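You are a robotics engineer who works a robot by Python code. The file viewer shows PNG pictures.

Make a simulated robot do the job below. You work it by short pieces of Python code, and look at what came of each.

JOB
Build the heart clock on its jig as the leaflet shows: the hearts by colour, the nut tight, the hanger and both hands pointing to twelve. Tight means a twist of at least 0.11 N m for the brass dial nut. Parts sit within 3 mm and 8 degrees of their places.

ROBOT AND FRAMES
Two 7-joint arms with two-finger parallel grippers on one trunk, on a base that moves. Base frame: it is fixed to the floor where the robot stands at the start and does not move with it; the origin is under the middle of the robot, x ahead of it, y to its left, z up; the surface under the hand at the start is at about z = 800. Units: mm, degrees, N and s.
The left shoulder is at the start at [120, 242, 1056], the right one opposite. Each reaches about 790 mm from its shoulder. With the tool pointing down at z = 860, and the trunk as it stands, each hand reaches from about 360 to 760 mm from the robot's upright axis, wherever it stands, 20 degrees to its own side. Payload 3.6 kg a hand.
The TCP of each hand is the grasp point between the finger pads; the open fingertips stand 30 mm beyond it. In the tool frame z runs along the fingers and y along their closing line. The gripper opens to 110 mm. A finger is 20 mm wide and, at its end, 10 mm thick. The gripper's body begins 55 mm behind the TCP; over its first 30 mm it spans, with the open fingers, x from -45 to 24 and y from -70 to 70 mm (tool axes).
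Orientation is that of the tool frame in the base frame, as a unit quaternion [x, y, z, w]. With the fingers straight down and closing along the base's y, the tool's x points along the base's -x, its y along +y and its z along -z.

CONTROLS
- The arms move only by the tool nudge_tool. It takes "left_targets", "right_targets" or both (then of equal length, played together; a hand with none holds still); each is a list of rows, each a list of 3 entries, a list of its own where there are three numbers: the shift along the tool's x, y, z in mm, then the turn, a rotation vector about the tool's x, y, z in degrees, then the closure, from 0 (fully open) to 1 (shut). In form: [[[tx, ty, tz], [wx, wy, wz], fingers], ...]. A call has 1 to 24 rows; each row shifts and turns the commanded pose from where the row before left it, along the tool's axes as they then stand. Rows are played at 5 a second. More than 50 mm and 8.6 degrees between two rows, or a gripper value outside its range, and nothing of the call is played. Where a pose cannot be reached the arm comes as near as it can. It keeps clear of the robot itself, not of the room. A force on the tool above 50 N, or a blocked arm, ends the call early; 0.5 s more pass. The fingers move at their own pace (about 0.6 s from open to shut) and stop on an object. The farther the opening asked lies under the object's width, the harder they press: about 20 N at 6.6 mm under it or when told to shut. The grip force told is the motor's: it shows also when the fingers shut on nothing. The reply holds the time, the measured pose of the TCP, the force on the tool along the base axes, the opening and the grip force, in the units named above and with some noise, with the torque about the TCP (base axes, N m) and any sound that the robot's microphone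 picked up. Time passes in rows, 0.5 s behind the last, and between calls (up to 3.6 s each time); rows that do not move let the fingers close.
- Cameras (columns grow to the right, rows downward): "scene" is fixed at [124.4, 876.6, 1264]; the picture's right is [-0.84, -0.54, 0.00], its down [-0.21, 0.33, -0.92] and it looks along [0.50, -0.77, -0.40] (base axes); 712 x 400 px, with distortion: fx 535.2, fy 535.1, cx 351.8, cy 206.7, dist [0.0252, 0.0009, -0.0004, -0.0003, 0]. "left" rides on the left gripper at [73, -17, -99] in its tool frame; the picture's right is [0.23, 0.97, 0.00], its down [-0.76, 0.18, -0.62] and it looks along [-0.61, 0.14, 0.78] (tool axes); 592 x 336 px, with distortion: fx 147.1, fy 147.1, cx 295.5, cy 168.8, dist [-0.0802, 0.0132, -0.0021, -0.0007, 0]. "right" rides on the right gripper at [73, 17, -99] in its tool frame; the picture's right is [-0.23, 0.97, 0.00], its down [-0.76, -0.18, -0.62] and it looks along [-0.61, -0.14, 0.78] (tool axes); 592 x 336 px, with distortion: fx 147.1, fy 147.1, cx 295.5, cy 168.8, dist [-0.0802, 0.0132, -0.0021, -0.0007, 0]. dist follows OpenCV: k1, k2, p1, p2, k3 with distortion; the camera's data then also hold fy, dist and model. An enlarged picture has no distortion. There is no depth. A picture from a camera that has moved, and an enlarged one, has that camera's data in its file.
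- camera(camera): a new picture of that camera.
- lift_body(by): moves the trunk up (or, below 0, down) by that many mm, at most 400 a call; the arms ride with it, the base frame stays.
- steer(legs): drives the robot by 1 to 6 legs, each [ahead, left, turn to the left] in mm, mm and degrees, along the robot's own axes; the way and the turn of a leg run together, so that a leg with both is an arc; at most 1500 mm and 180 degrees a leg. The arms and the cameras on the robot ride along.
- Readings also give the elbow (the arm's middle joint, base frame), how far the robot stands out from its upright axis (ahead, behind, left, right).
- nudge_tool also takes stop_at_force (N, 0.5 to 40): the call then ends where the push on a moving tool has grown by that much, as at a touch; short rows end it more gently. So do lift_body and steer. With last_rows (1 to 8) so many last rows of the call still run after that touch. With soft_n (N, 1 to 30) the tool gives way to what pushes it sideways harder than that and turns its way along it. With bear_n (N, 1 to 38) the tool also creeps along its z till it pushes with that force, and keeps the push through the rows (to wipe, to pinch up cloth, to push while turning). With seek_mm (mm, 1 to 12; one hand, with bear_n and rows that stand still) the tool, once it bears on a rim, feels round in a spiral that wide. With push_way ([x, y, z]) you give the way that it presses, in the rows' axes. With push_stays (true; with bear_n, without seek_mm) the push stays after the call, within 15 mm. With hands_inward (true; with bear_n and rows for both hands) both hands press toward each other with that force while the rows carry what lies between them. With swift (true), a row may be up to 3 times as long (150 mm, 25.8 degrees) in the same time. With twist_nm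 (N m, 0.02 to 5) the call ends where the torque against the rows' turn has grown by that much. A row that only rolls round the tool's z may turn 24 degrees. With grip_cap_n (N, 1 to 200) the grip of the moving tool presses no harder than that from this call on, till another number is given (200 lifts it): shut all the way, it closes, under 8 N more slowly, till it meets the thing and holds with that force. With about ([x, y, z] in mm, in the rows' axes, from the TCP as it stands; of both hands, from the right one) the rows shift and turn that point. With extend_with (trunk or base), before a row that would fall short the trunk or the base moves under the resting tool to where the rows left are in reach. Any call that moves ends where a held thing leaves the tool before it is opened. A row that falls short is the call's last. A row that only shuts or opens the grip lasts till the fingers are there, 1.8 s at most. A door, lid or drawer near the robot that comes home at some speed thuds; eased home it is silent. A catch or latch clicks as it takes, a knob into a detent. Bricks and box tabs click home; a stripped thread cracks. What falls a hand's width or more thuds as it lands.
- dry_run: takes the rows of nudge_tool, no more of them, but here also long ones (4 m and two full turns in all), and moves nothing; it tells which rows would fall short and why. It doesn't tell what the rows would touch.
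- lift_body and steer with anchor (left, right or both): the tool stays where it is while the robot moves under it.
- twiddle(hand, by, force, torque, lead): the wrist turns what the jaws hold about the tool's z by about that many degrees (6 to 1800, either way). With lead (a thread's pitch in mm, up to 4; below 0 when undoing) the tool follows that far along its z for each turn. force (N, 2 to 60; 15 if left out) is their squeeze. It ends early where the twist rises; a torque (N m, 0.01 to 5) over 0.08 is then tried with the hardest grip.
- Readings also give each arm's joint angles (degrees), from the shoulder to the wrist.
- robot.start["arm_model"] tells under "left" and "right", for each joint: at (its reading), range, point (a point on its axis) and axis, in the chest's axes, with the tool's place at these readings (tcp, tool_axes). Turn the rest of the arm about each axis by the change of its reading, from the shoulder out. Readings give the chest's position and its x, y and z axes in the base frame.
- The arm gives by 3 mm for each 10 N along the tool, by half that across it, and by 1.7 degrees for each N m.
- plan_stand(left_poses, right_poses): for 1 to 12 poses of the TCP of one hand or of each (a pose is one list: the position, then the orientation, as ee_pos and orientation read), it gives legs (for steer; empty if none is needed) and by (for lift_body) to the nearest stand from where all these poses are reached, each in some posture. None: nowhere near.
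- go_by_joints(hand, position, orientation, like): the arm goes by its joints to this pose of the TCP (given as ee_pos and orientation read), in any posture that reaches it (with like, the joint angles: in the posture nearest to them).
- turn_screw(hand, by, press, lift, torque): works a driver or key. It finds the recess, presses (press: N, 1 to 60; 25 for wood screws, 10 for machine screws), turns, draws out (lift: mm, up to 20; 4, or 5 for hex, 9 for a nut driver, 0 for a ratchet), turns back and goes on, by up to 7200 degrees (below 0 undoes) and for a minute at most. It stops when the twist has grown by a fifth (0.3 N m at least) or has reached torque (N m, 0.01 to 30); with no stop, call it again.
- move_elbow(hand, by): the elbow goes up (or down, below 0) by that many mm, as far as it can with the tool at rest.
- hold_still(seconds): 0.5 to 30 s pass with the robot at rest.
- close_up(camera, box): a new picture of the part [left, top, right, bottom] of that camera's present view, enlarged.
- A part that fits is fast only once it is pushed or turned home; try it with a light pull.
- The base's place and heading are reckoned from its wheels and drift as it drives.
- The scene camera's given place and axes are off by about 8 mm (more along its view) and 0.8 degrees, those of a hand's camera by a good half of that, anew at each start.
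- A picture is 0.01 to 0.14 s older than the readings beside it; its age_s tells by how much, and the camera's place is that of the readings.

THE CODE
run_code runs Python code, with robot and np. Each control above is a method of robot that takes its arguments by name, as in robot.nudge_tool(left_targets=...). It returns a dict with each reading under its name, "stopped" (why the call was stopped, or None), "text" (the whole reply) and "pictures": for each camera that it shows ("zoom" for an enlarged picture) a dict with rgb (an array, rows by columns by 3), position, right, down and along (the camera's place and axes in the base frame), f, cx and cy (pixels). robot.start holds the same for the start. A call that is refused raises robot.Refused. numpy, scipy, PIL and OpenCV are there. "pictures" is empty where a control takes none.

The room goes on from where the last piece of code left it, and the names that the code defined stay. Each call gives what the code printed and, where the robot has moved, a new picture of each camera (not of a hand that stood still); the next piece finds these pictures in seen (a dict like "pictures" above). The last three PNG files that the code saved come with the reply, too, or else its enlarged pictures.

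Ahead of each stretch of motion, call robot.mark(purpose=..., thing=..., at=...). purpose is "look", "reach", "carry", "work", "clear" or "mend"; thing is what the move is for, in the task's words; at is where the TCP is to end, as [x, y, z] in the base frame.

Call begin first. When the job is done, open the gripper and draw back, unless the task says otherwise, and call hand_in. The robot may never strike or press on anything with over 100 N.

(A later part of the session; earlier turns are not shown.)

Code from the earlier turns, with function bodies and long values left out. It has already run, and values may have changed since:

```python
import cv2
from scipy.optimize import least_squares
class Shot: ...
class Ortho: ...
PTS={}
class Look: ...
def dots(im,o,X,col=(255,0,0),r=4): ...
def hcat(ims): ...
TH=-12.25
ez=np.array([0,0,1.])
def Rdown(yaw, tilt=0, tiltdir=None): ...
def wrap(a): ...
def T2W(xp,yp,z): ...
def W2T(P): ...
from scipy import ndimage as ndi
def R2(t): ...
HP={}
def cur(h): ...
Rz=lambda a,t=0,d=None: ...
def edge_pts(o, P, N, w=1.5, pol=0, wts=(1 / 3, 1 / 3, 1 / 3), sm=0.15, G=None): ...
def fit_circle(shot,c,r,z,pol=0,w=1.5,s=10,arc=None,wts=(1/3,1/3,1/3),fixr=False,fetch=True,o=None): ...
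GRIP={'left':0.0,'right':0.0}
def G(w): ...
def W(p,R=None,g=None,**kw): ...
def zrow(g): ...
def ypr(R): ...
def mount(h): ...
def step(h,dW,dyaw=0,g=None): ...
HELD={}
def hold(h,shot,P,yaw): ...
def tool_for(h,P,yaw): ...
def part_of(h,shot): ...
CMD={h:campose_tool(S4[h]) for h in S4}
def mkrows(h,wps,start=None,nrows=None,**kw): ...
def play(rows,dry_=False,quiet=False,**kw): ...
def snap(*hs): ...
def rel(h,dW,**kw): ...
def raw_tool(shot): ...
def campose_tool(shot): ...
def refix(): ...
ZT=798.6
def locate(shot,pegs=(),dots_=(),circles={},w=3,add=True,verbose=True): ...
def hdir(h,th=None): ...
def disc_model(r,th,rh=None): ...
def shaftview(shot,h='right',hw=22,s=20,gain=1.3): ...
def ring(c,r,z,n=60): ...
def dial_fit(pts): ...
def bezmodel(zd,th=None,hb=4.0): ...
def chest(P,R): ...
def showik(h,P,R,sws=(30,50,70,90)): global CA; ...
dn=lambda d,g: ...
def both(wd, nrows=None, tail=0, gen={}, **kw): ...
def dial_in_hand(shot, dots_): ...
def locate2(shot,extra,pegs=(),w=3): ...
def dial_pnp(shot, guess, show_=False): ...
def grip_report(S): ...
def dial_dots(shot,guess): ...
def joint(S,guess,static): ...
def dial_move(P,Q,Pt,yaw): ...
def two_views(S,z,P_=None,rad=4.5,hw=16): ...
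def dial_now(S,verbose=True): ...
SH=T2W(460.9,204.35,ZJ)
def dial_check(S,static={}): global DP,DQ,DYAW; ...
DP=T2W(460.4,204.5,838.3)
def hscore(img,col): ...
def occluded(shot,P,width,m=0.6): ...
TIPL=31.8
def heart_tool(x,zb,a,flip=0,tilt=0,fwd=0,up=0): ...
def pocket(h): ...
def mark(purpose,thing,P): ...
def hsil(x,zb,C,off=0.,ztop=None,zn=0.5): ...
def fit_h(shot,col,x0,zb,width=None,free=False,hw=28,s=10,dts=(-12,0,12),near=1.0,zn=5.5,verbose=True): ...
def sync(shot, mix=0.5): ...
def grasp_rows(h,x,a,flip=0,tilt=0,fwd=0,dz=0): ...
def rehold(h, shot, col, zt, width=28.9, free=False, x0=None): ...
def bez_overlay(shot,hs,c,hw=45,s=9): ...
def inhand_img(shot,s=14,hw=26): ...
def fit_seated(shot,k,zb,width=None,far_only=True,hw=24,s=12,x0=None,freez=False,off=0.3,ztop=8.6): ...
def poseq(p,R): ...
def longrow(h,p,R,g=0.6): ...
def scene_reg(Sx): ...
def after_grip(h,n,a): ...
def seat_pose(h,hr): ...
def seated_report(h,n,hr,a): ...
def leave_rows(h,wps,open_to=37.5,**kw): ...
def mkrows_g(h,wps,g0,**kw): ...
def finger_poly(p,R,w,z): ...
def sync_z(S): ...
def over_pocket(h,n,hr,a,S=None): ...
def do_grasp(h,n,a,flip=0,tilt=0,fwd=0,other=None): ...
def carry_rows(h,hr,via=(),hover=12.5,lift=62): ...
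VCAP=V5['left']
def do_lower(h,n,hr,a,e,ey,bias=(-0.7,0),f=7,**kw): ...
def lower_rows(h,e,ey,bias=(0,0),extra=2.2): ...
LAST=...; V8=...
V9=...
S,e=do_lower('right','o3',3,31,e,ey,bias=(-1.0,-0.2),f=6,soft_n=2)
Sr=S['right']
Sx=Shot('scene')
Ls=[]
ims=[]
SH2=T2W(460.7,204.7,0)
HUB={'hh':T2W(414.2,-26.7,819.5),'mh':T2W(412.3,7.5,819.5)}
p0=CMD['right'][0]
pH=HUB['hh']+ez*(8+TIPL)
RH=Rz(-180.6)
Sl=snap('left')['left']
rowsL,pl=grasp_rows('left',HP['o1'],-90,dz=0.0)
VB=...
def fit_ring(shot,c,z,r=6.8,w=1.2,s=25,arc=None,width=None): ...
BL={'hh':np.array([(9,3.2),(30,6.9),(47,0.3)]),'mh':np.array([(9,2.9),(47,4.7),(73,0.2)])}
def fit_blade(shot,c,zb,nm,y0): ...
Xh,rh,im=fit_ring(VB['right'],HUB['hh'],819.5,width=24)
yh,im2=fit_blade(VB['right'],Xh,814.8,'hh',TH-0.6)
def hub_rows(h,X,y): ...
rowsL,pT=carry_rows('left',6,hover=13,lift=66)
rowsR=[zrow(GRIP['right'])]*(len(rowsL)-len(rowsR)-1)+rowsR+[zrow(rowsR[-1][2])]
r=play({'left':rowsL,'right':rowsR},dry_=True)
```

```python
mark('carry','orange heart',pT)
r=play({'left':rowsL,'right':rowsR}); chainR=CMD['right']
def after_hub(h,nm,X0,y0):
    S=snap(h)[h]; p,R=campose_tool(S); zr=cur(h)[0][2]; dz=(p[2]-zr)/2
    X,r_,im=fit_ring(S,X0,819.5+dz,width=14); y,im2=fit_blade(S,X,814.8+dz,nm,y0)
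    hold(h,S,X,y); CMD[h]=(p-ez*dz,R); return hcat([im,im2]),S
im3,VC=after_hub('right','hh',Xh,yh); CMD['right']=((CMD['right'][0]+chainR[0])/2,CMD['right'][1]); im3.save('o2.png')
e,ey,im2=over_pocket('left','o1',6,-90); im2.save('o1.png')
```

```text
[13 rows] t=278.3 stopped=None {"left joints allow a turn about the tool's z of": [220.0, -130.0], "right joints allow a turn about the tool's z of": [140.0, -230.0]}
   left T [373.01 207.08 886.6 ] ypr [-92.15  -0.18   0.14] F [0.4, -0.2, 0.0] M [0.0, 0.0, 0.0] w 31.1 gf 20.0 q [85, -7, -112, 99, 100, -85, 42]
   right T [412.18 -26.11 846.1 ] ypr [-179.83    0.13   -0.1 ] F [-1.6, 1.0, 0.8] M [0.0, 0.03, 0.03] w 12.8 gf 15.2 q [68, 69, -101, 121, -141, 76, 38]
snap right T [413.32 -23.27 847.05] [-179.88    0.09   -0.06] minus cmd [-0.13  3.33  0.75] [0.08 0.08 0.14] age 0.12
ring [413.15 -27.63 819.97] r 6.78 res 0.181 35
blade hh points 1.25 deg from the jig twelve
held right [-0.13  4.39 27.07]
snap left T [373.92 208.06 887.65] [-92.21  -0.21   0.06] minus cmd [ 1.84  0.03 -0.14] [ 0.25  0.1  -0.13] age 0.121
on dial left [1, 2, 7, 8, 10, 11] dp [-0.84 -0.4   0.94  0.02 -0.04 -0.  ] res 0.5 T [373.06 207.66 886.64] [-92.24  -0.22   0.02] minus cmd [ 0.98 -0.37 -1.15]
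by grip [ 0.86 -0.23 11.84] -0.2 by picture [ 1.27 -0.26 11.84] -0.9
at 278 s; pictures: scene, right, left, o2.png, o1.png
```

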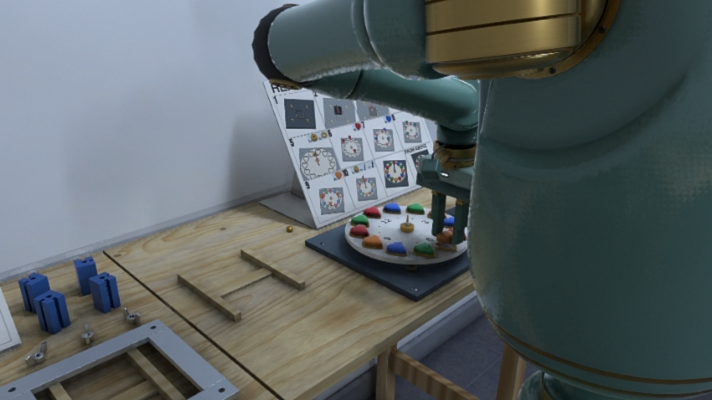

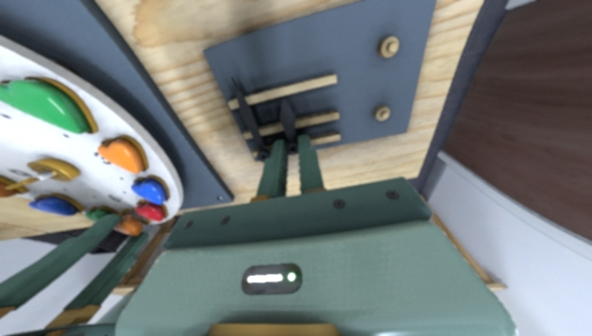

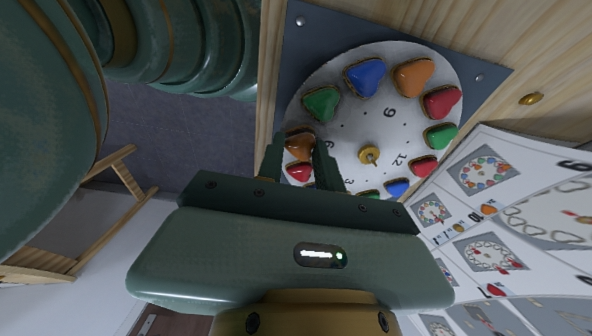

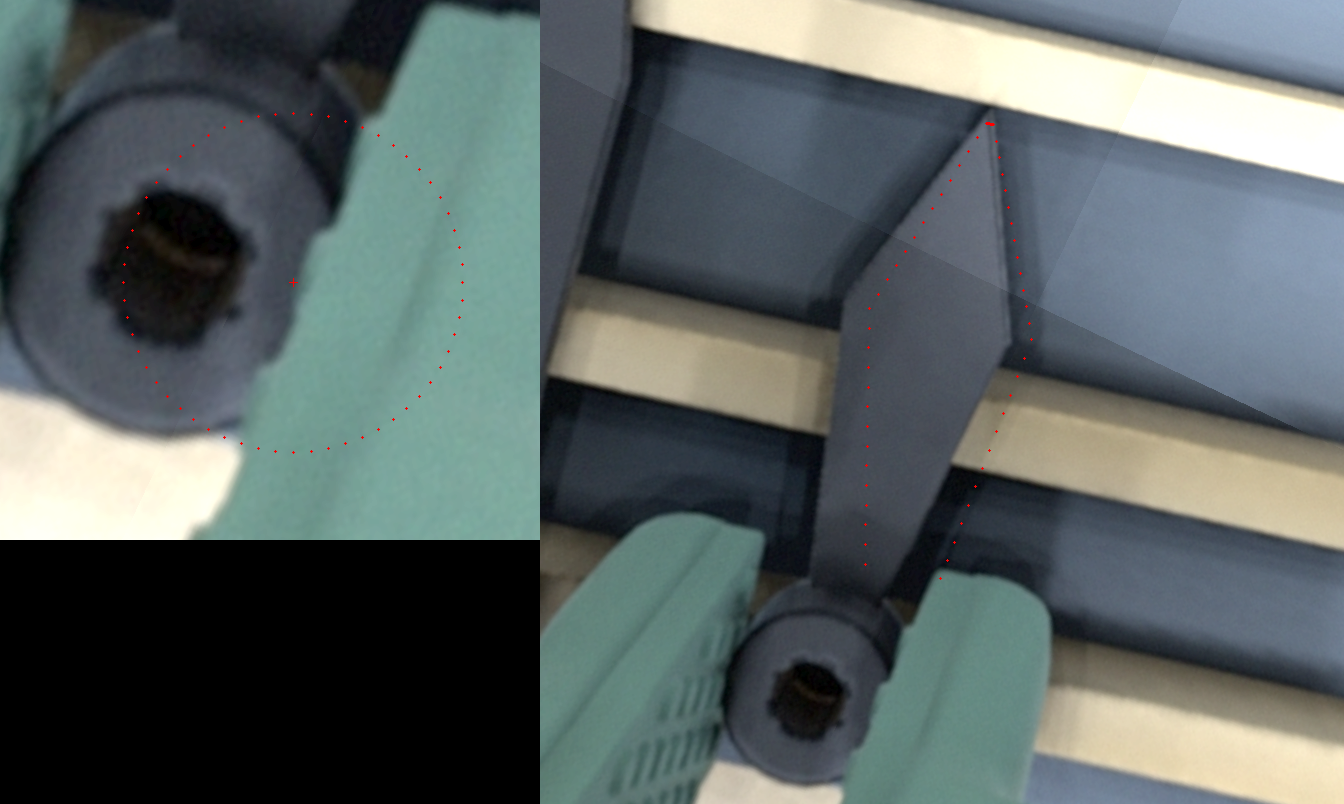

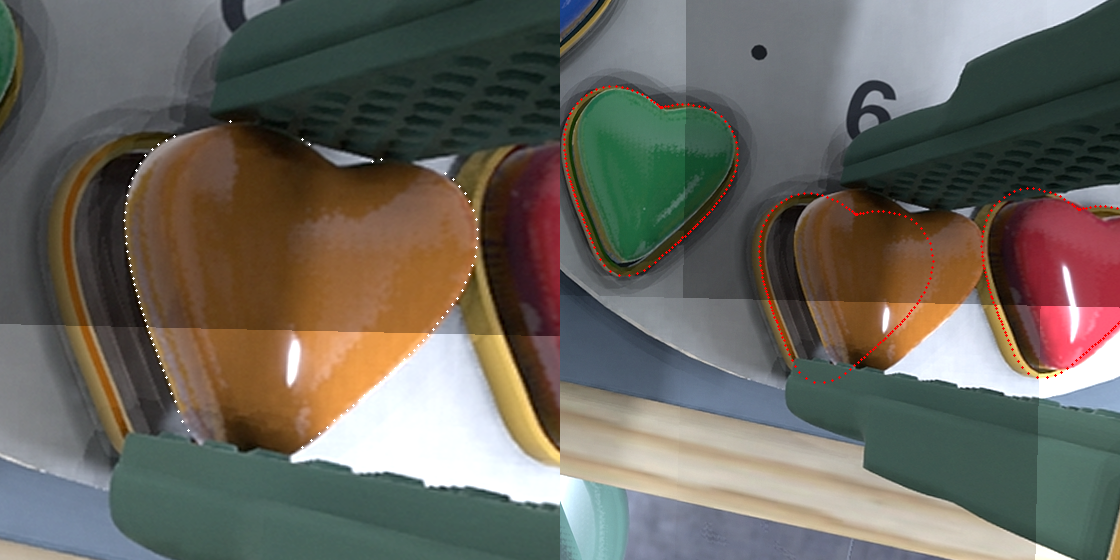

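```python
e=T2W(1.05,-0.25,11.84); ey=-0.5
S,e=do_lower('left','o1',6,-90,e,ey,bias=(-0.5,-0.2),f=6,soft_n=2)
def after_hub(h,nm,y0):
    S=snap(h)[h]; p,R=campose_tool(S); zr=cur(h)[0][2]; dz=(p[2]-zr)/2
    X,r_,im=fit_ring(S,p+R@np.array([0,-0.3,27]),819.5+dz,width=14,w=1.8); y,im2=fit_blade(S,X,814.8+dz,nm,y0)
    hold(h,S,X,y); return hcat([im,im2]),S
im3,VC=after_hub('right','hh',TH-3); im3.save('o2.png'); print(LAST['right_force'],LAST['right_grip_force'],LAST['right_grip_width'])
L=Look(S['left'],SH2+ez*857,16,800); im=L.pil(1.5,0.9); dots(im,L,[SH2+ez*zz for zz in (847.7,854.7,861.7,867.7)],r=10); im.save('o3.png')
```

```text
[5 rows] t=279.7 stopped=stopped in row 5 (left hand): the force on the tool changed by as much as was asked; the commanded pose now lies on the row's line, as far along as the tool got {"left joints allow a turn about the tool's z of": [210.0, -130.0], 'stopped in row 5 (left hand)': "the force on the tool changed by as much as was asked; the commanded pose now lies on the row's line, as far along as the tool got"}
   left T [371.71 207.42 876.1 ] ypr [-91.74  -0.16  -0.02] F [-1.2, 1.0, 1.6] M [0.0, 0.02, 0.01] w 31.1 gf 19.2 q [84, -7, -113, 98, 99, -85, 42]
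snap left T [372.81 207.67 876.88] [-91.8   -0.17   0.01] minus cmd [1.1  0.25 0.78] [ 0.   -0.03 -0.06] age 0.122
on dial left [1, 2, 7, 8, 10, 11] dp [-0.84 -0.93  0.52  0.03 -0.01 -0.03] res 0.6 T [371.87 207.95 875.84] [-91.79  -0.2   -0.02] minus cmd [ 0.16  0.54 -0.26]
by grip [-0.35  0.07  1.04] 0.3
snap right T [413.2  -23.34 847.03] [-179.89    0.1    -0.05] minus cmd [-0.18  1.59  0.59] [-0.01  0.01 -0.01] age 0.121
ring [412.94 -22.81 819.96] r 6.92 res 0.038 68
blade hh points -3.98 deg from the jig twelve
held right [-0.21 -0.51 27.06]
[0.0, -0.3, 1.1] 15.0 12.8
at 280 s; pictures: scene, left, o1.png, o2.png, o3.png
```

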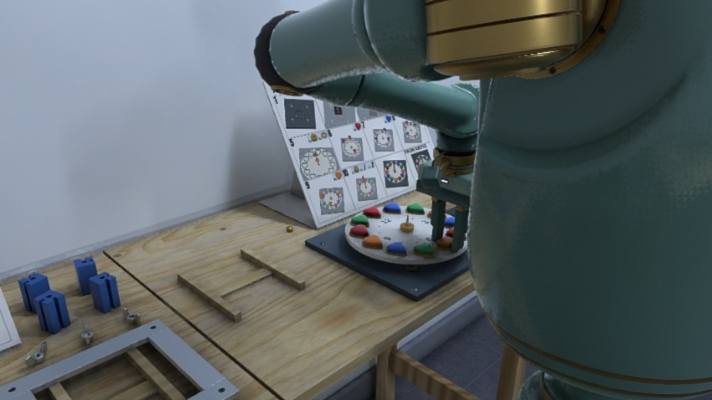

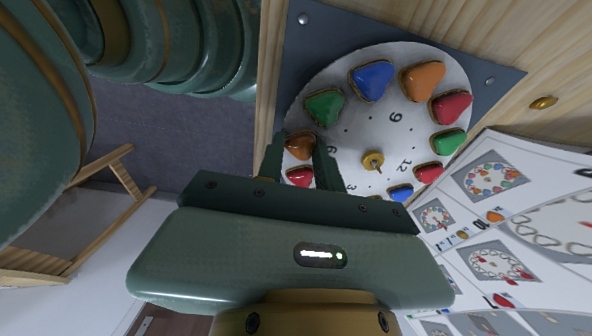

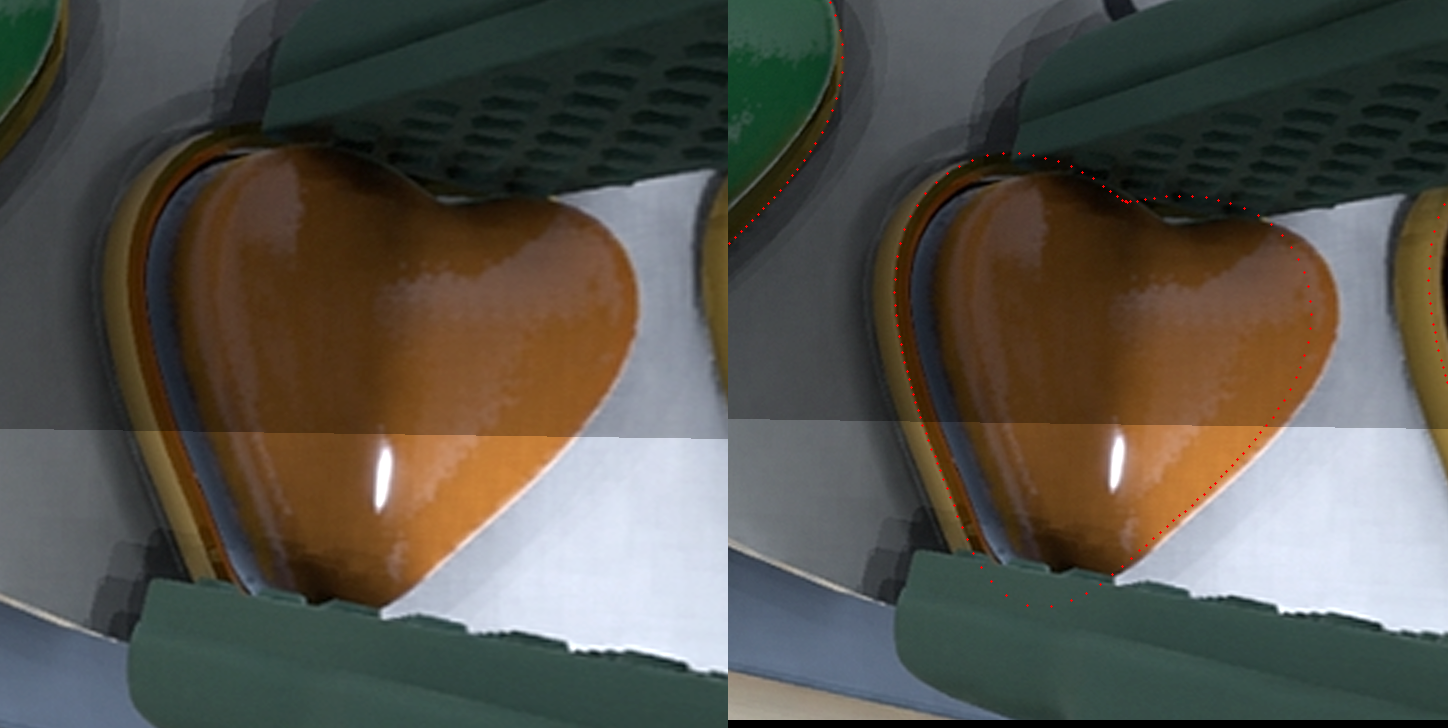

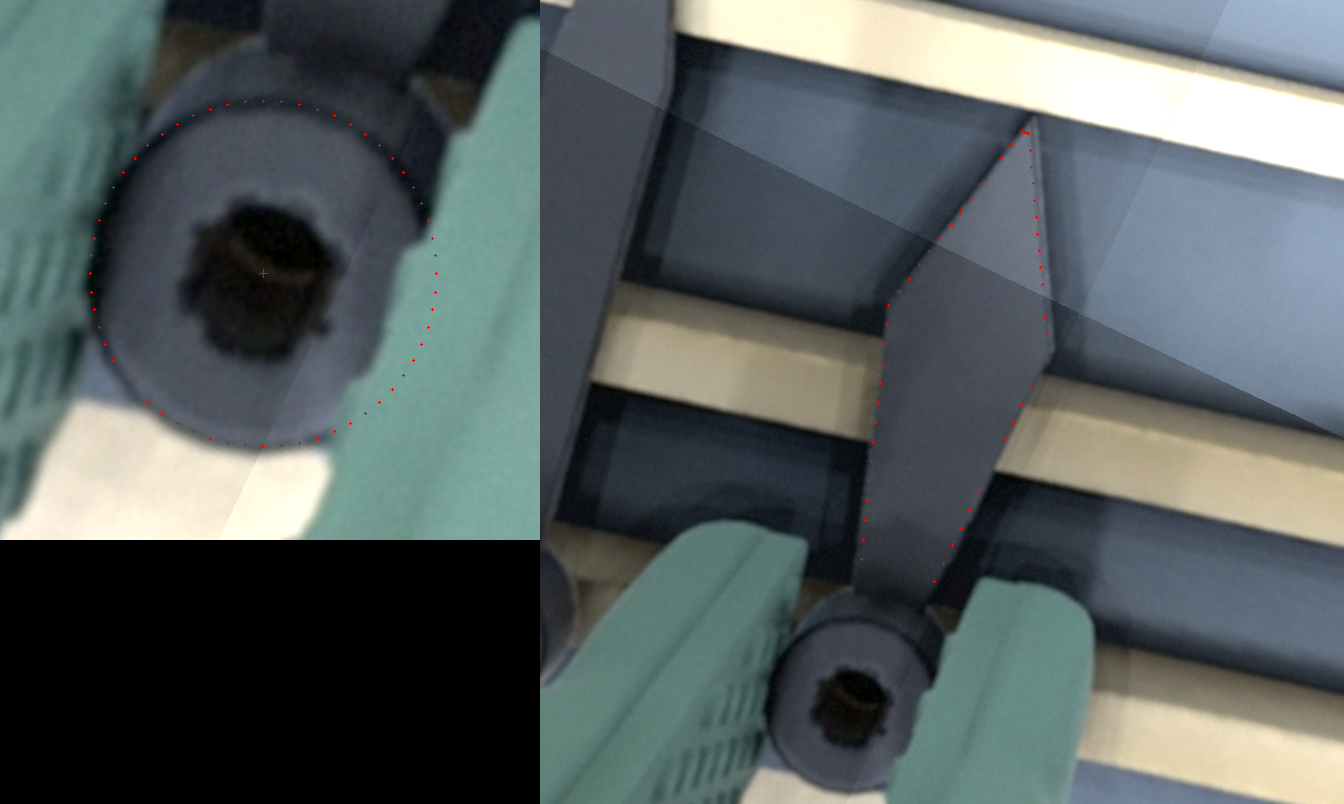

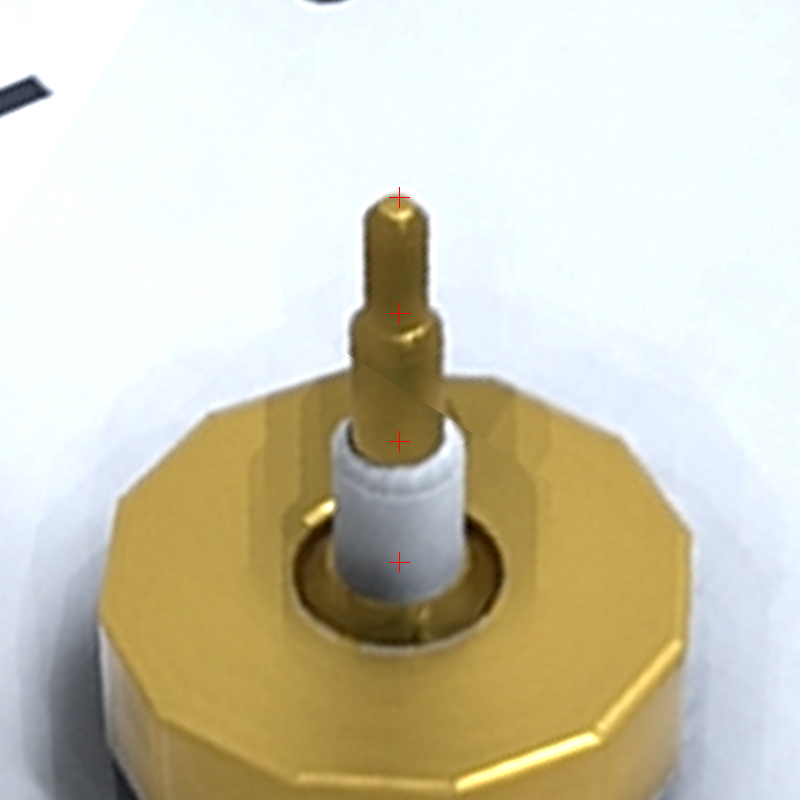

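```python
SH2=T2W(460.66,204.85,0); ZS=dict(tip=867.5,minute=861.5,tube=854.5,thread=847.5)
Xc,rc,ec,imc=fit_circle(VCAP,T2W(667,307.5,0),6,ZT+0.3,s=20,w=2,arc=[(20,150)],fetch=False,fixr=True); print('cap',W2T(Xc),ec); imc.save('o3.png')
p0=CMD['left'][0]
RC=Rz(-20,16)
def cap_tool(X,up=0,fwd=4.0):
    tip=np.r_[X[:2],ZT+1.3+10*np.sin(np.radians(16))+up]+hdir(0,TH-20)*fwd; return tip-TIPL*RC[:,2]
pC=cap_tool(Xc,up=22); print(W2T(pC))
rowsL=leave_rows('left',[W(p0+ez*32,None,G(40),r=16),W(T2W(440,300,908),Rz(-62,4),G(34),r=70),W(pC+T2W(-40,14,36),RC,G(28),r=45),W(pC,RC,G(28),v=110)],open_to=40,wmax=42)
CMD['right']=((campose_tool(VC)[0]+cur('right')[0]+chainR[0])/3,campose_tool(VC)[1])
YH=TH-0.8
pT,RT=tool_for('right',SH2+ez*(876+6),YH); print(W2T(pT),ypr(RT))
p1=CMD['right'][0]
rr=mkrows_g('right',[W(p1+ez*76,None,1.0,r=45),W(pT+T2W(-4,-20,15),RT,1.0,r=25),W(pT,RT,1.0,v=80)],1.0)
rowsR=[zrow(1.0)]*(len(rowsL)-len(rr))+rr
print(len(rowsL),len(rr))
r=play({'left':rowsL,'right':rowsR},dry_=True)
```

```text
cap [668.39 306.31 798.9 ] 0.05734826172874036
[663.91 307.94 855.22]
[460.94 204.33 909.06] [-176.71    0.1    -0.05]
17 11
17 rows: every row is in reach
at 280 s; pictures: scene, o3.png
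```

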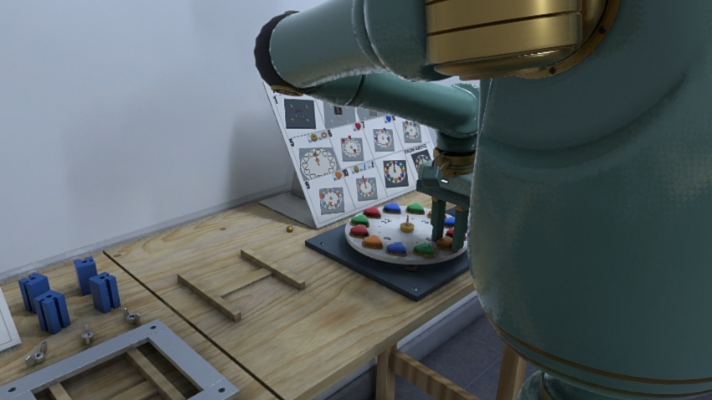

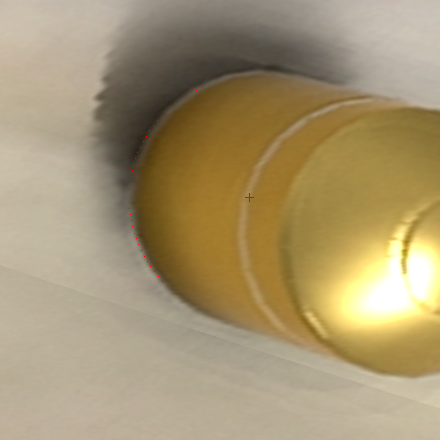

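```python
mark('clear','orange heart',CMD['left'][0])
r=play({'left':rowsL[:1]})
S=snap('left'); dial_now(S)
x,im=fit_seated(S['left'],pocket(6),DP[2],40,off=0.15,ztop=9.8)
hcat([im,bez_overlay(S['left'],(5,6,7),pocket(6),30,12)]).save('o1.png')
for hr in (7,8,9,10,11,12):
    print(hr,end=' '); fit_seated(S['left'],pocket(hr),DP[2],None,off=0.15,ztop=9.8)
```

```text
[1 rows] t=280.3 stopped=None {"left joints allow a turn about the tool's z of": [210.0, -130.0]}
   left T [372.14 207.31 875.6 ] ypr [-91.74  -0.23  -0.11] F [0.4, -0.3, 0.3] M [0.01, 0.01, 0.01] w 40.1 gf 0.1 q [84, -7, -113, 98, 99, -85, 42]
snap left T [373.22 207.57 876.35] [-91.78  -0.18  -0.01] minus cmd [ 1.35 -0.38  0.5 ] [-0.02 -0.01  0.  ] age 0.122
on dial left [1, 2, 7, 8, 10, 11] dp [-0.79 -0.89  0.53  0.03 -0.01 -0.02] res 0.6 T [372.34 207.83 875.34] [-91.78  -0.21  -0.03] minus cmd [ 0.47 -0.13 -0.51]
seated: minus pocket [ 0.17 -0.47] rot -0.6 n 61 res 0.04 shift per mm of height [ 0.15 -0.56]
7 seated: minus pocket [0.54 0.23] rot 0.4 n 66 res 0.05 shift per mm of height [ 0.24 -0.24]
8 seated: minus pocket [0.23 0.2 ] rot -0.4 n 41 res 0.08 shift per mm of height [ 0.49 -0.02]
9 seated: minus pocket [-0.14 -0.18] rot 0.2 n 38 res 0.09 shift per mm of height [0.81 0.06]
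10 seated: minus pocket [1.04 0.34] rot -1.7 n 32 res 0.11 shift per mm of height [ 1.13 -0.03]
11 seated: minus pocket [-0.2   0.15] rot 5.3 n 31 res 0.11 shift per mm of height [ 1.36 -0.27]
12 seated: minus pocket [ 1.09 -0.76] rot 4.8 n 36 res 0.1 shift per mm of height [ 1.44 -0.6 ]
at 280 s; pictures: scene, left, o1.png
```

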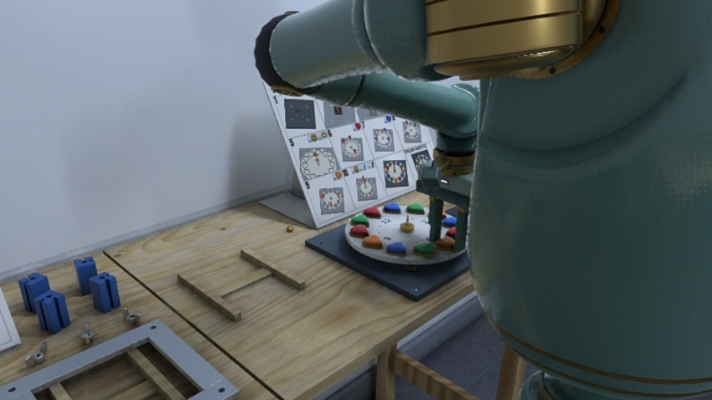

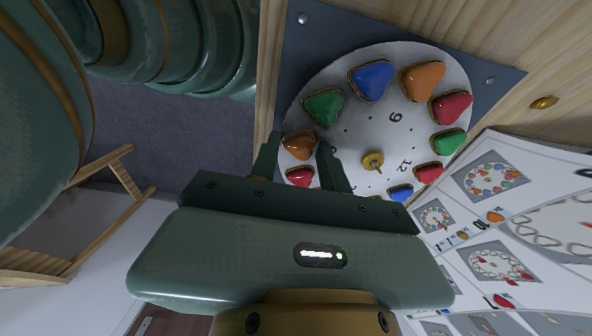

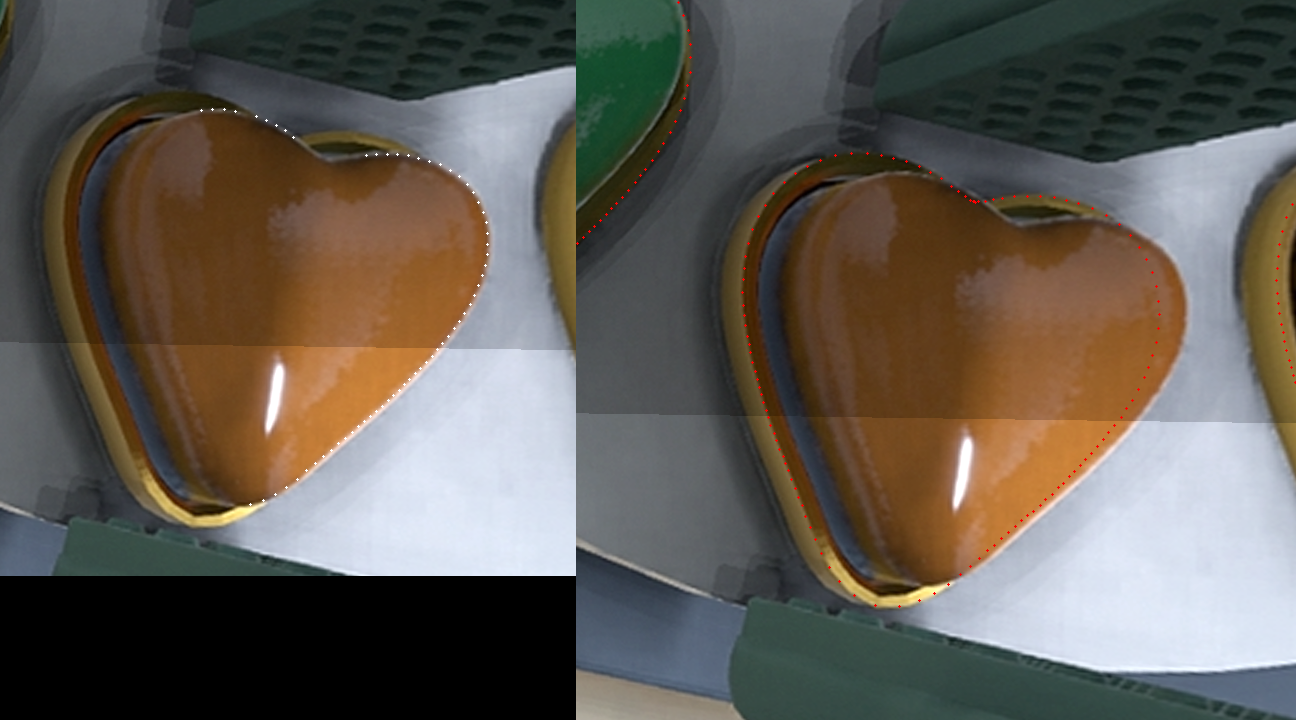

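```python
mark('carry','hour hand',pT-ez*27)
r=play({'left':rowsL[1:],'right':rowsR[1:]})
def hub_now(h,nm,S=None,tag=''):
    S=S or snap(h); dial_now({h:S[h]}); P,y,Q=part_of(h,S[h])
    X,r_,im=fit_ring(S[h],P,P[2],width=14); y2,im2=fit_blade(S[h],X,P[2]-4.7,nm,y)
    print('hub by grip',W2T(P-SH2)[:2],'by picture',W2T(X-SH2)[:2],'underside z',round(P[2]-6,2),'blade',round(wrap(y-TH),1),round(wrap(y2-TH),1),'slope',np.degrees(Q[2,:2]).round(2))
    sync(S[h]); return P,X,y2,hcat([im,im2]),S
P,X,y,im,S=hub_now('right','hh'); im.save('o1.png')
Sx=Shot('scene'); scene_reg(Sx)
L=Look(Sx,SH2+ez*866,30,900); im=L.pil(1.4,0.85); dots(im,L,[SH2+ez*zz for zz in ZS.values()],r=8); dots(im,L,ring(X,7,X[2]-6),(0,255,255),1); im.save('o2.png')
```

```text
[16 rows] t=283.9 stopped=None {"left joints allow a turn about the tool's z of": [230.0, -110.0], "right joints allow a turn about the tool's z of": [140.0, -250.0]}
   left T [663.28 307.73 856.5 ] ypr [-19.88  16.04  -0.05] F [-0.2, -0.7, 0.4] M [0.0, 0.0, 0.02] w 28.0 gf 0.1 q [80, 4, -104, 56, 91, -66, 58]
   right T [460.83 207.39 908.8 ] ypr [-176.95    0.24   -0.1 ] F [0.2, -0.1, 0.1] M [-0.01, 0.04, -0.02] w 12.8 gf 15.3 q [77, 29, -95, 112, -142, 100, 52]
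snap right T [462.56 205.25 907.78] [-176.89    0.2    -0.13] minus cmd [ 1.62  0.92 -1.28] [ 0.1   0.09 -0.18] age 0.129
on dial right [1, 2, 4, 8, 10, 11] dp [-0.99  0.89  0.7  -0.06 -0.   -0.05] res 0.5 T [461.53 206.44 907.87] [-176.85    0.25   -0.17] minus cmd [ 0.58  2.11 -1.19]
ring [461.29 207.11 880.81] r 6.79 res 0.039 72
blade hh points -1.29 deg from the jig twelve
hub by grip [0.51 2.17] by picture [0.63 2.26] underside z 874.81 blade -0.9 -1.3 slope [-0.16  0.12]
scene on dial [1, 2, 4, 5, 7, 10, 11] [-0.35  0.35 -0.2  -0.01  0.01  0.01] 0.24391269197801546
at 284 s; pictures: scene, right, left, o1.png, o2.png
```

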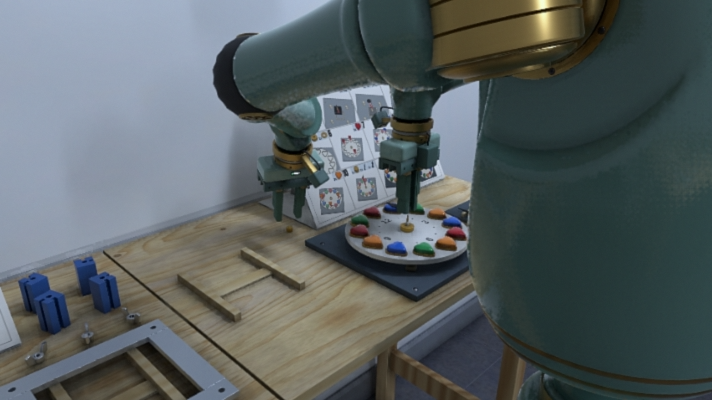

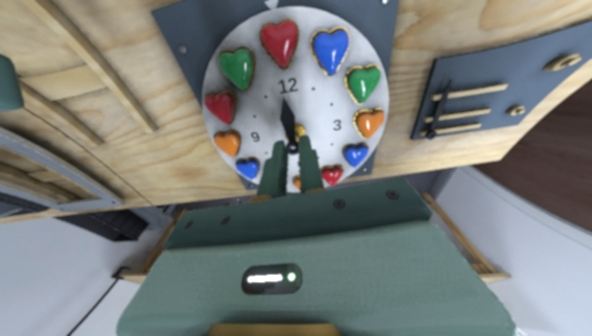

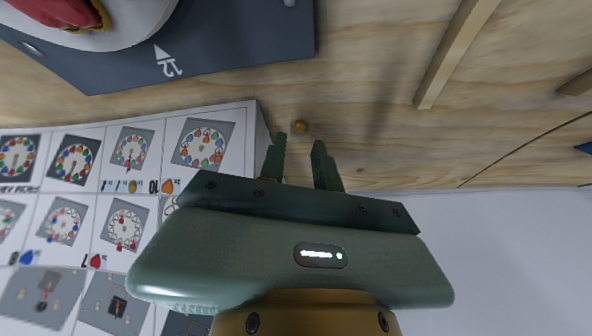

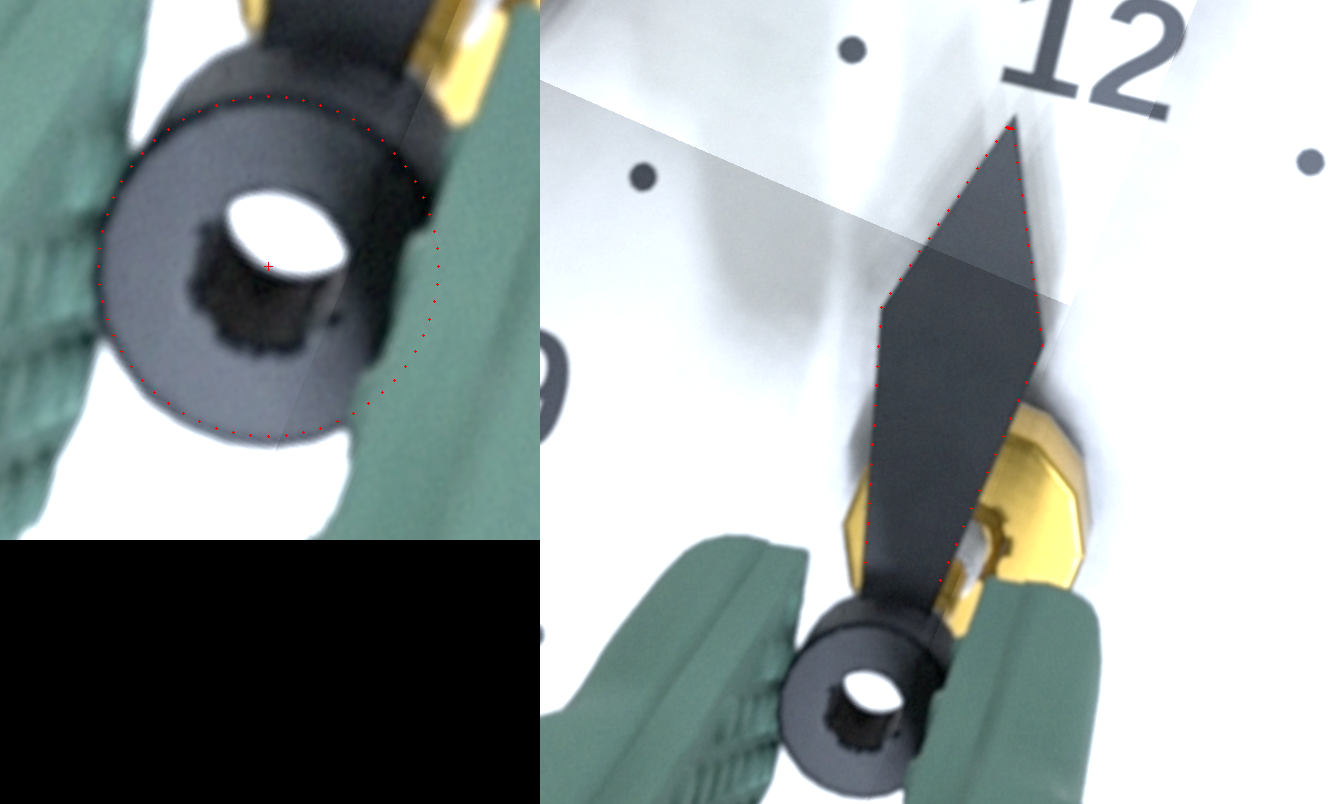

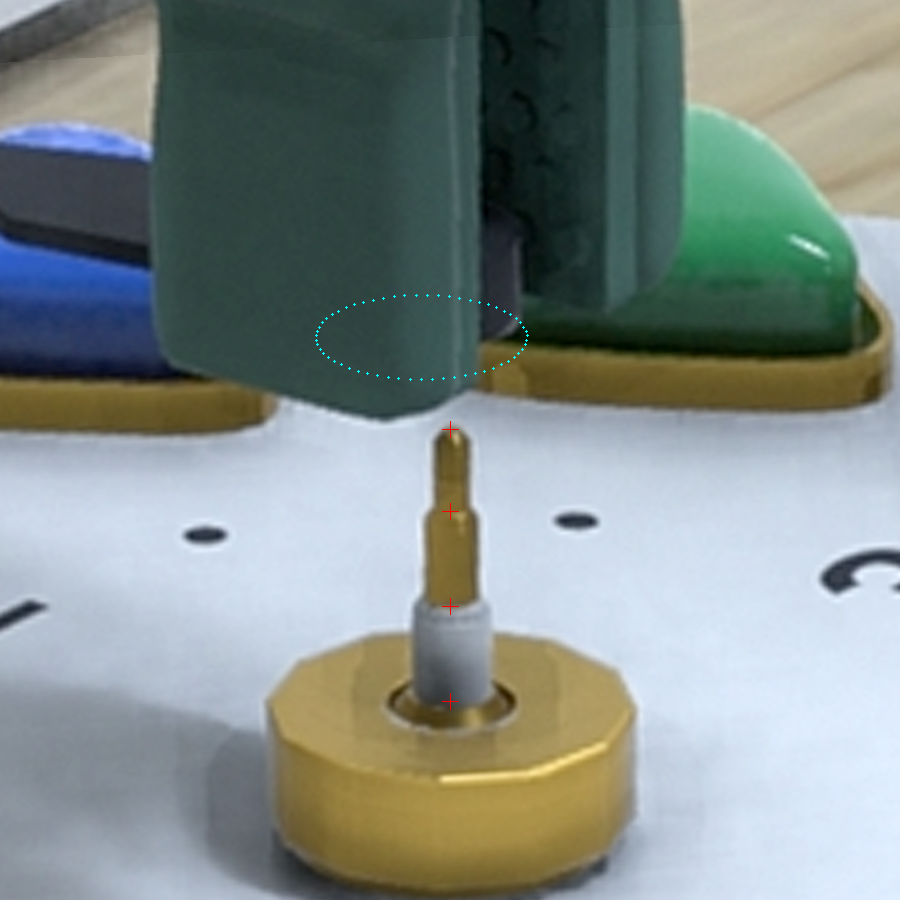

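```python
def reheight(h,zt):
    # move the held point along the camera's ray to that depth in the tool
    m,Rm=mount(h); pt,Rt=HELD[h]; HELD[h]=(m+(pt-m)*(zt-m[2])/(pt[2]-m[2]),Rt); print('held',HELD[h][0])
hold('right',S['right'],X,y); reheight('right',26.0)
P,y,Q=part_of('right',S['right']); e=P-SH2; print(W2T(e))
d=np.r_[-e[:2],0]+T2W(-0.9,-0.2,0); p,R=CMD['right']; dz=P[2]-6-856.5
rows=mkrows('right',[W(p+d-ez*4,None,r=2,v=25),W(p+d-ez*dz,None,v=22)])[0]
mark('carry','hour hand',p+d-ez*(P[2]-6-848.7))
r=play({'right':rows},stop_at_force=3)
def look_hub(h,nm):
    P,X,y,im,S=hub_now(h,nm)
    Sx=Shot('scene'); scene_reg(Sx)
    L=Look(Sx,SH2+ez*857,22,800); im2=L.pil(1.4,0.85); dots(im2,L,[SH2+ez*zz for zz in ZS.values()],r=8); dots(im2,L,ring(X,7,X[2]-6),(0,255,255),1)
    L=Look(S[h],X,11,800); im3=L.pil(1.8,0.8); dots(im3,L,[SH2+ez*zz for zz in ZS.values()],r=8)
    hcat([im3,im2]).save('o1.png'); return P,X,y,S
P,X,y,S=look_hub('right','hh')
```

```text
held right [-0.08 -0.59 27.06]
held [ 0.54 -0.45 26.  ]
[  1.26   2.14 881.87]
[5 rows] t=285.4 stopped=None {"right joints allow a turn about the tool's z of": [130.0, -250.0]}
   right T [458.97 202.79 889.8 ] ypr [-176.95    0.25   -0.21] F [0.9, 1.5, 0.5] M [0.05, -0.04, -0.01] w 12.8 gf 15.0 q [75, 30, -96, 111, -143, 97, 52]
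snap right T [460.29 203.33 888.72] [-176.79    0.16   -0.38] minus cmd [ 0.93 -0.78  0.22] [ 0.19 -0.12  0.06] age 0.127
on dial right [1, 2, 4, 8, 10, 11] dp [ 0.41  0.13  0.61 -0.03  0.02  0.05] res 0.6 T [459.69 202.97 888.35] [-176.82    0.2    -0.34] minus cmd [ 0.33 -1.14 -0.15]
ring [460.12 203.6  862.35] r 6.75 res 0.031 78
blade hh points -1.23 deg from the jig twelve
hub by grip [-0.55 -1.26] by picture [-0.54 -1.25] underside z 856.35 blade -1.3 -1.2 slope [0.04 0.17]
scene on dial [4, 5, 7, 10, 11] [-0.31  0.33 -0.3  -0.01  0.    0.01] 0.24472563064405206
at 285 s; pictures: scene, right, o1.png
```

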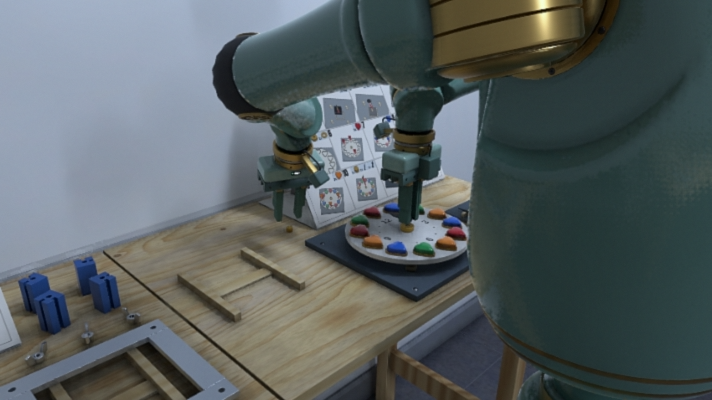

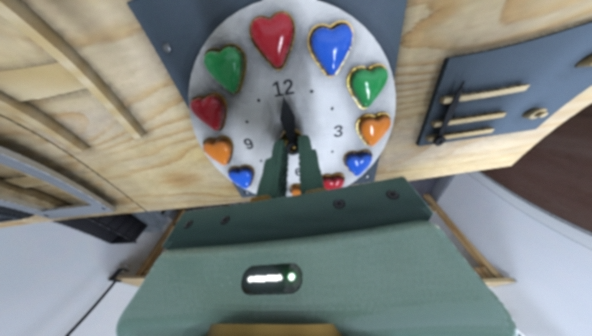

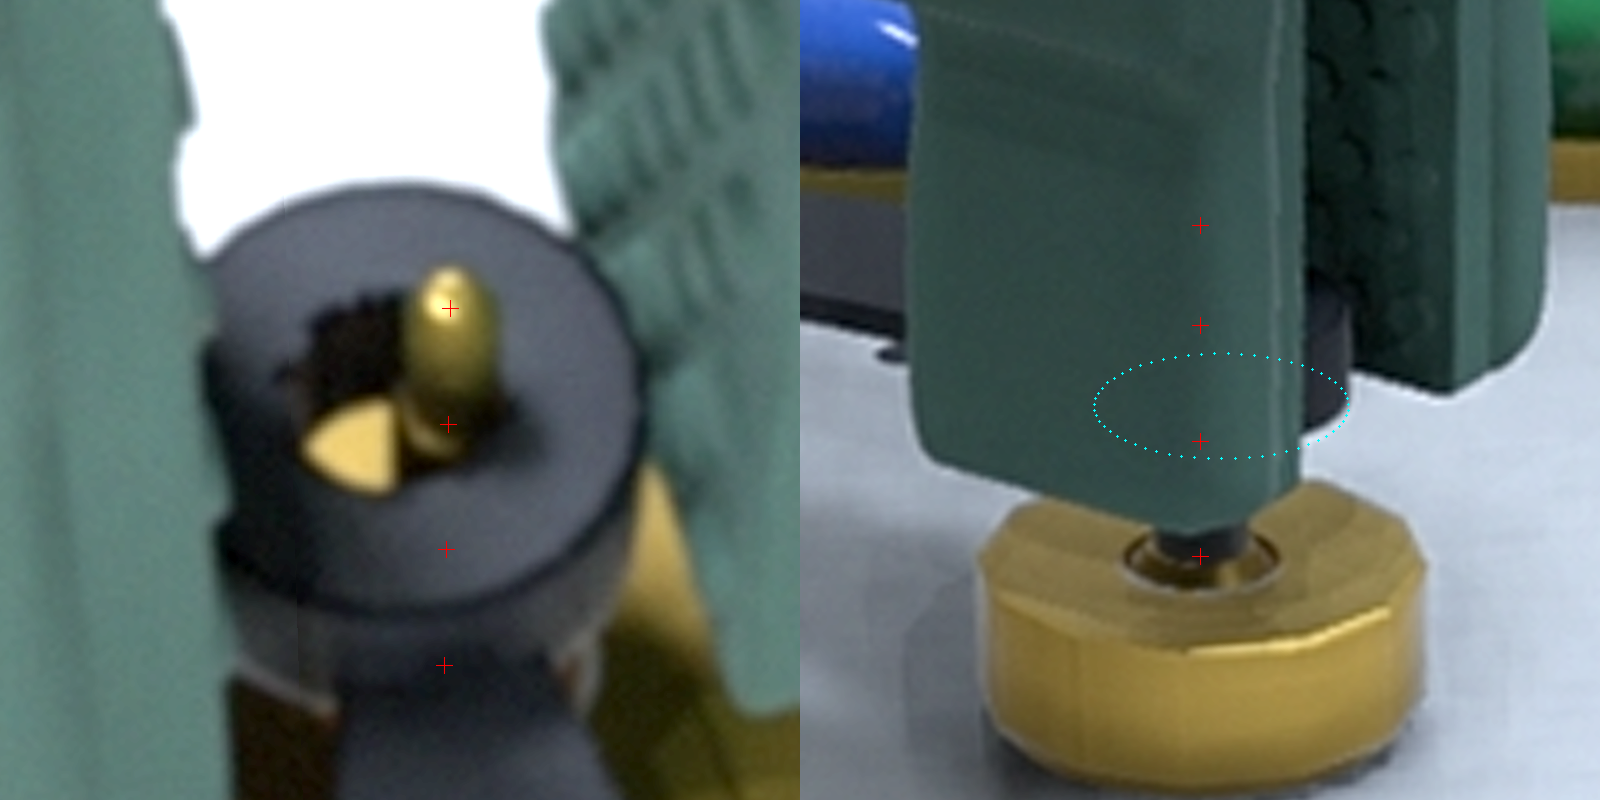

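```python
d=T2W(0.2,1.25,0)
rows=[step('right',d-ez*0.4)]+[step('right',-ez*2.4)]*4
mark('carry','hour hand',CMD['right'][0]+d-ez*7.8)
r=play({'right':rows},stop_at_force=5)
P,X,y,S=look_hub('right','hh')
```

```text
[5 rows] t=287.1 stopped=stopped in row 5 (right hand): the force on the tool changed by as much as was asked; the commanded pose now lies on the row's line, as far along as the tool got {"right joints allow a turn about the tool's z of": [130.0, -250.0], 'heard': 'snap', 'stopped in row 5 (right hand)': "the force on the tool changed by as much as was asked; the commanded pose now lies on the row's line, as far along as the tool got"}
   right T [458.75 204.28 881.9 ] ypr [-176.95    0.23    0.02] F [0.5, -1.3, -1.0] M [-0.07, -0.06, -0.01] w 12.8 gf 15.4 q [74, 29, -97, 110, -144, 97, 52]
snap right T [459.5  203.88 882.84] [-176.81    0.16   -0.14] minus cmd [ 0.75 -0.4   0.94] [ 0.15 -0.09  0.14] age 0.115
on dial right [1, 2, 4, 8, 10, 11] dp [-0.73 -1.42  1.22  0.03 -0.04  0.07] res 0.6 T [460.03 204.62 880.96] [-176.89    0.13   -0.12] minus cmd [ 1.29  0.35 -0.94]
ring [460.33 205.2  854.96] r 6.79 res 0.047 64
blade hh points -1.54 deg from the jig twelve
hub by grip [-0.18  0.3 ] by picture [-0.33  0.35] underside z 848.96 blade -1.3 -1.5 slope [ 0.12 -0.04]
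scene on dial [4, 5, 7, 10, 11] [-0.34  0.28 -0.06 -0.01  0.01  0.01] 0.3728822391203118
at 287 s; pictures: scene, right, o1.png
```

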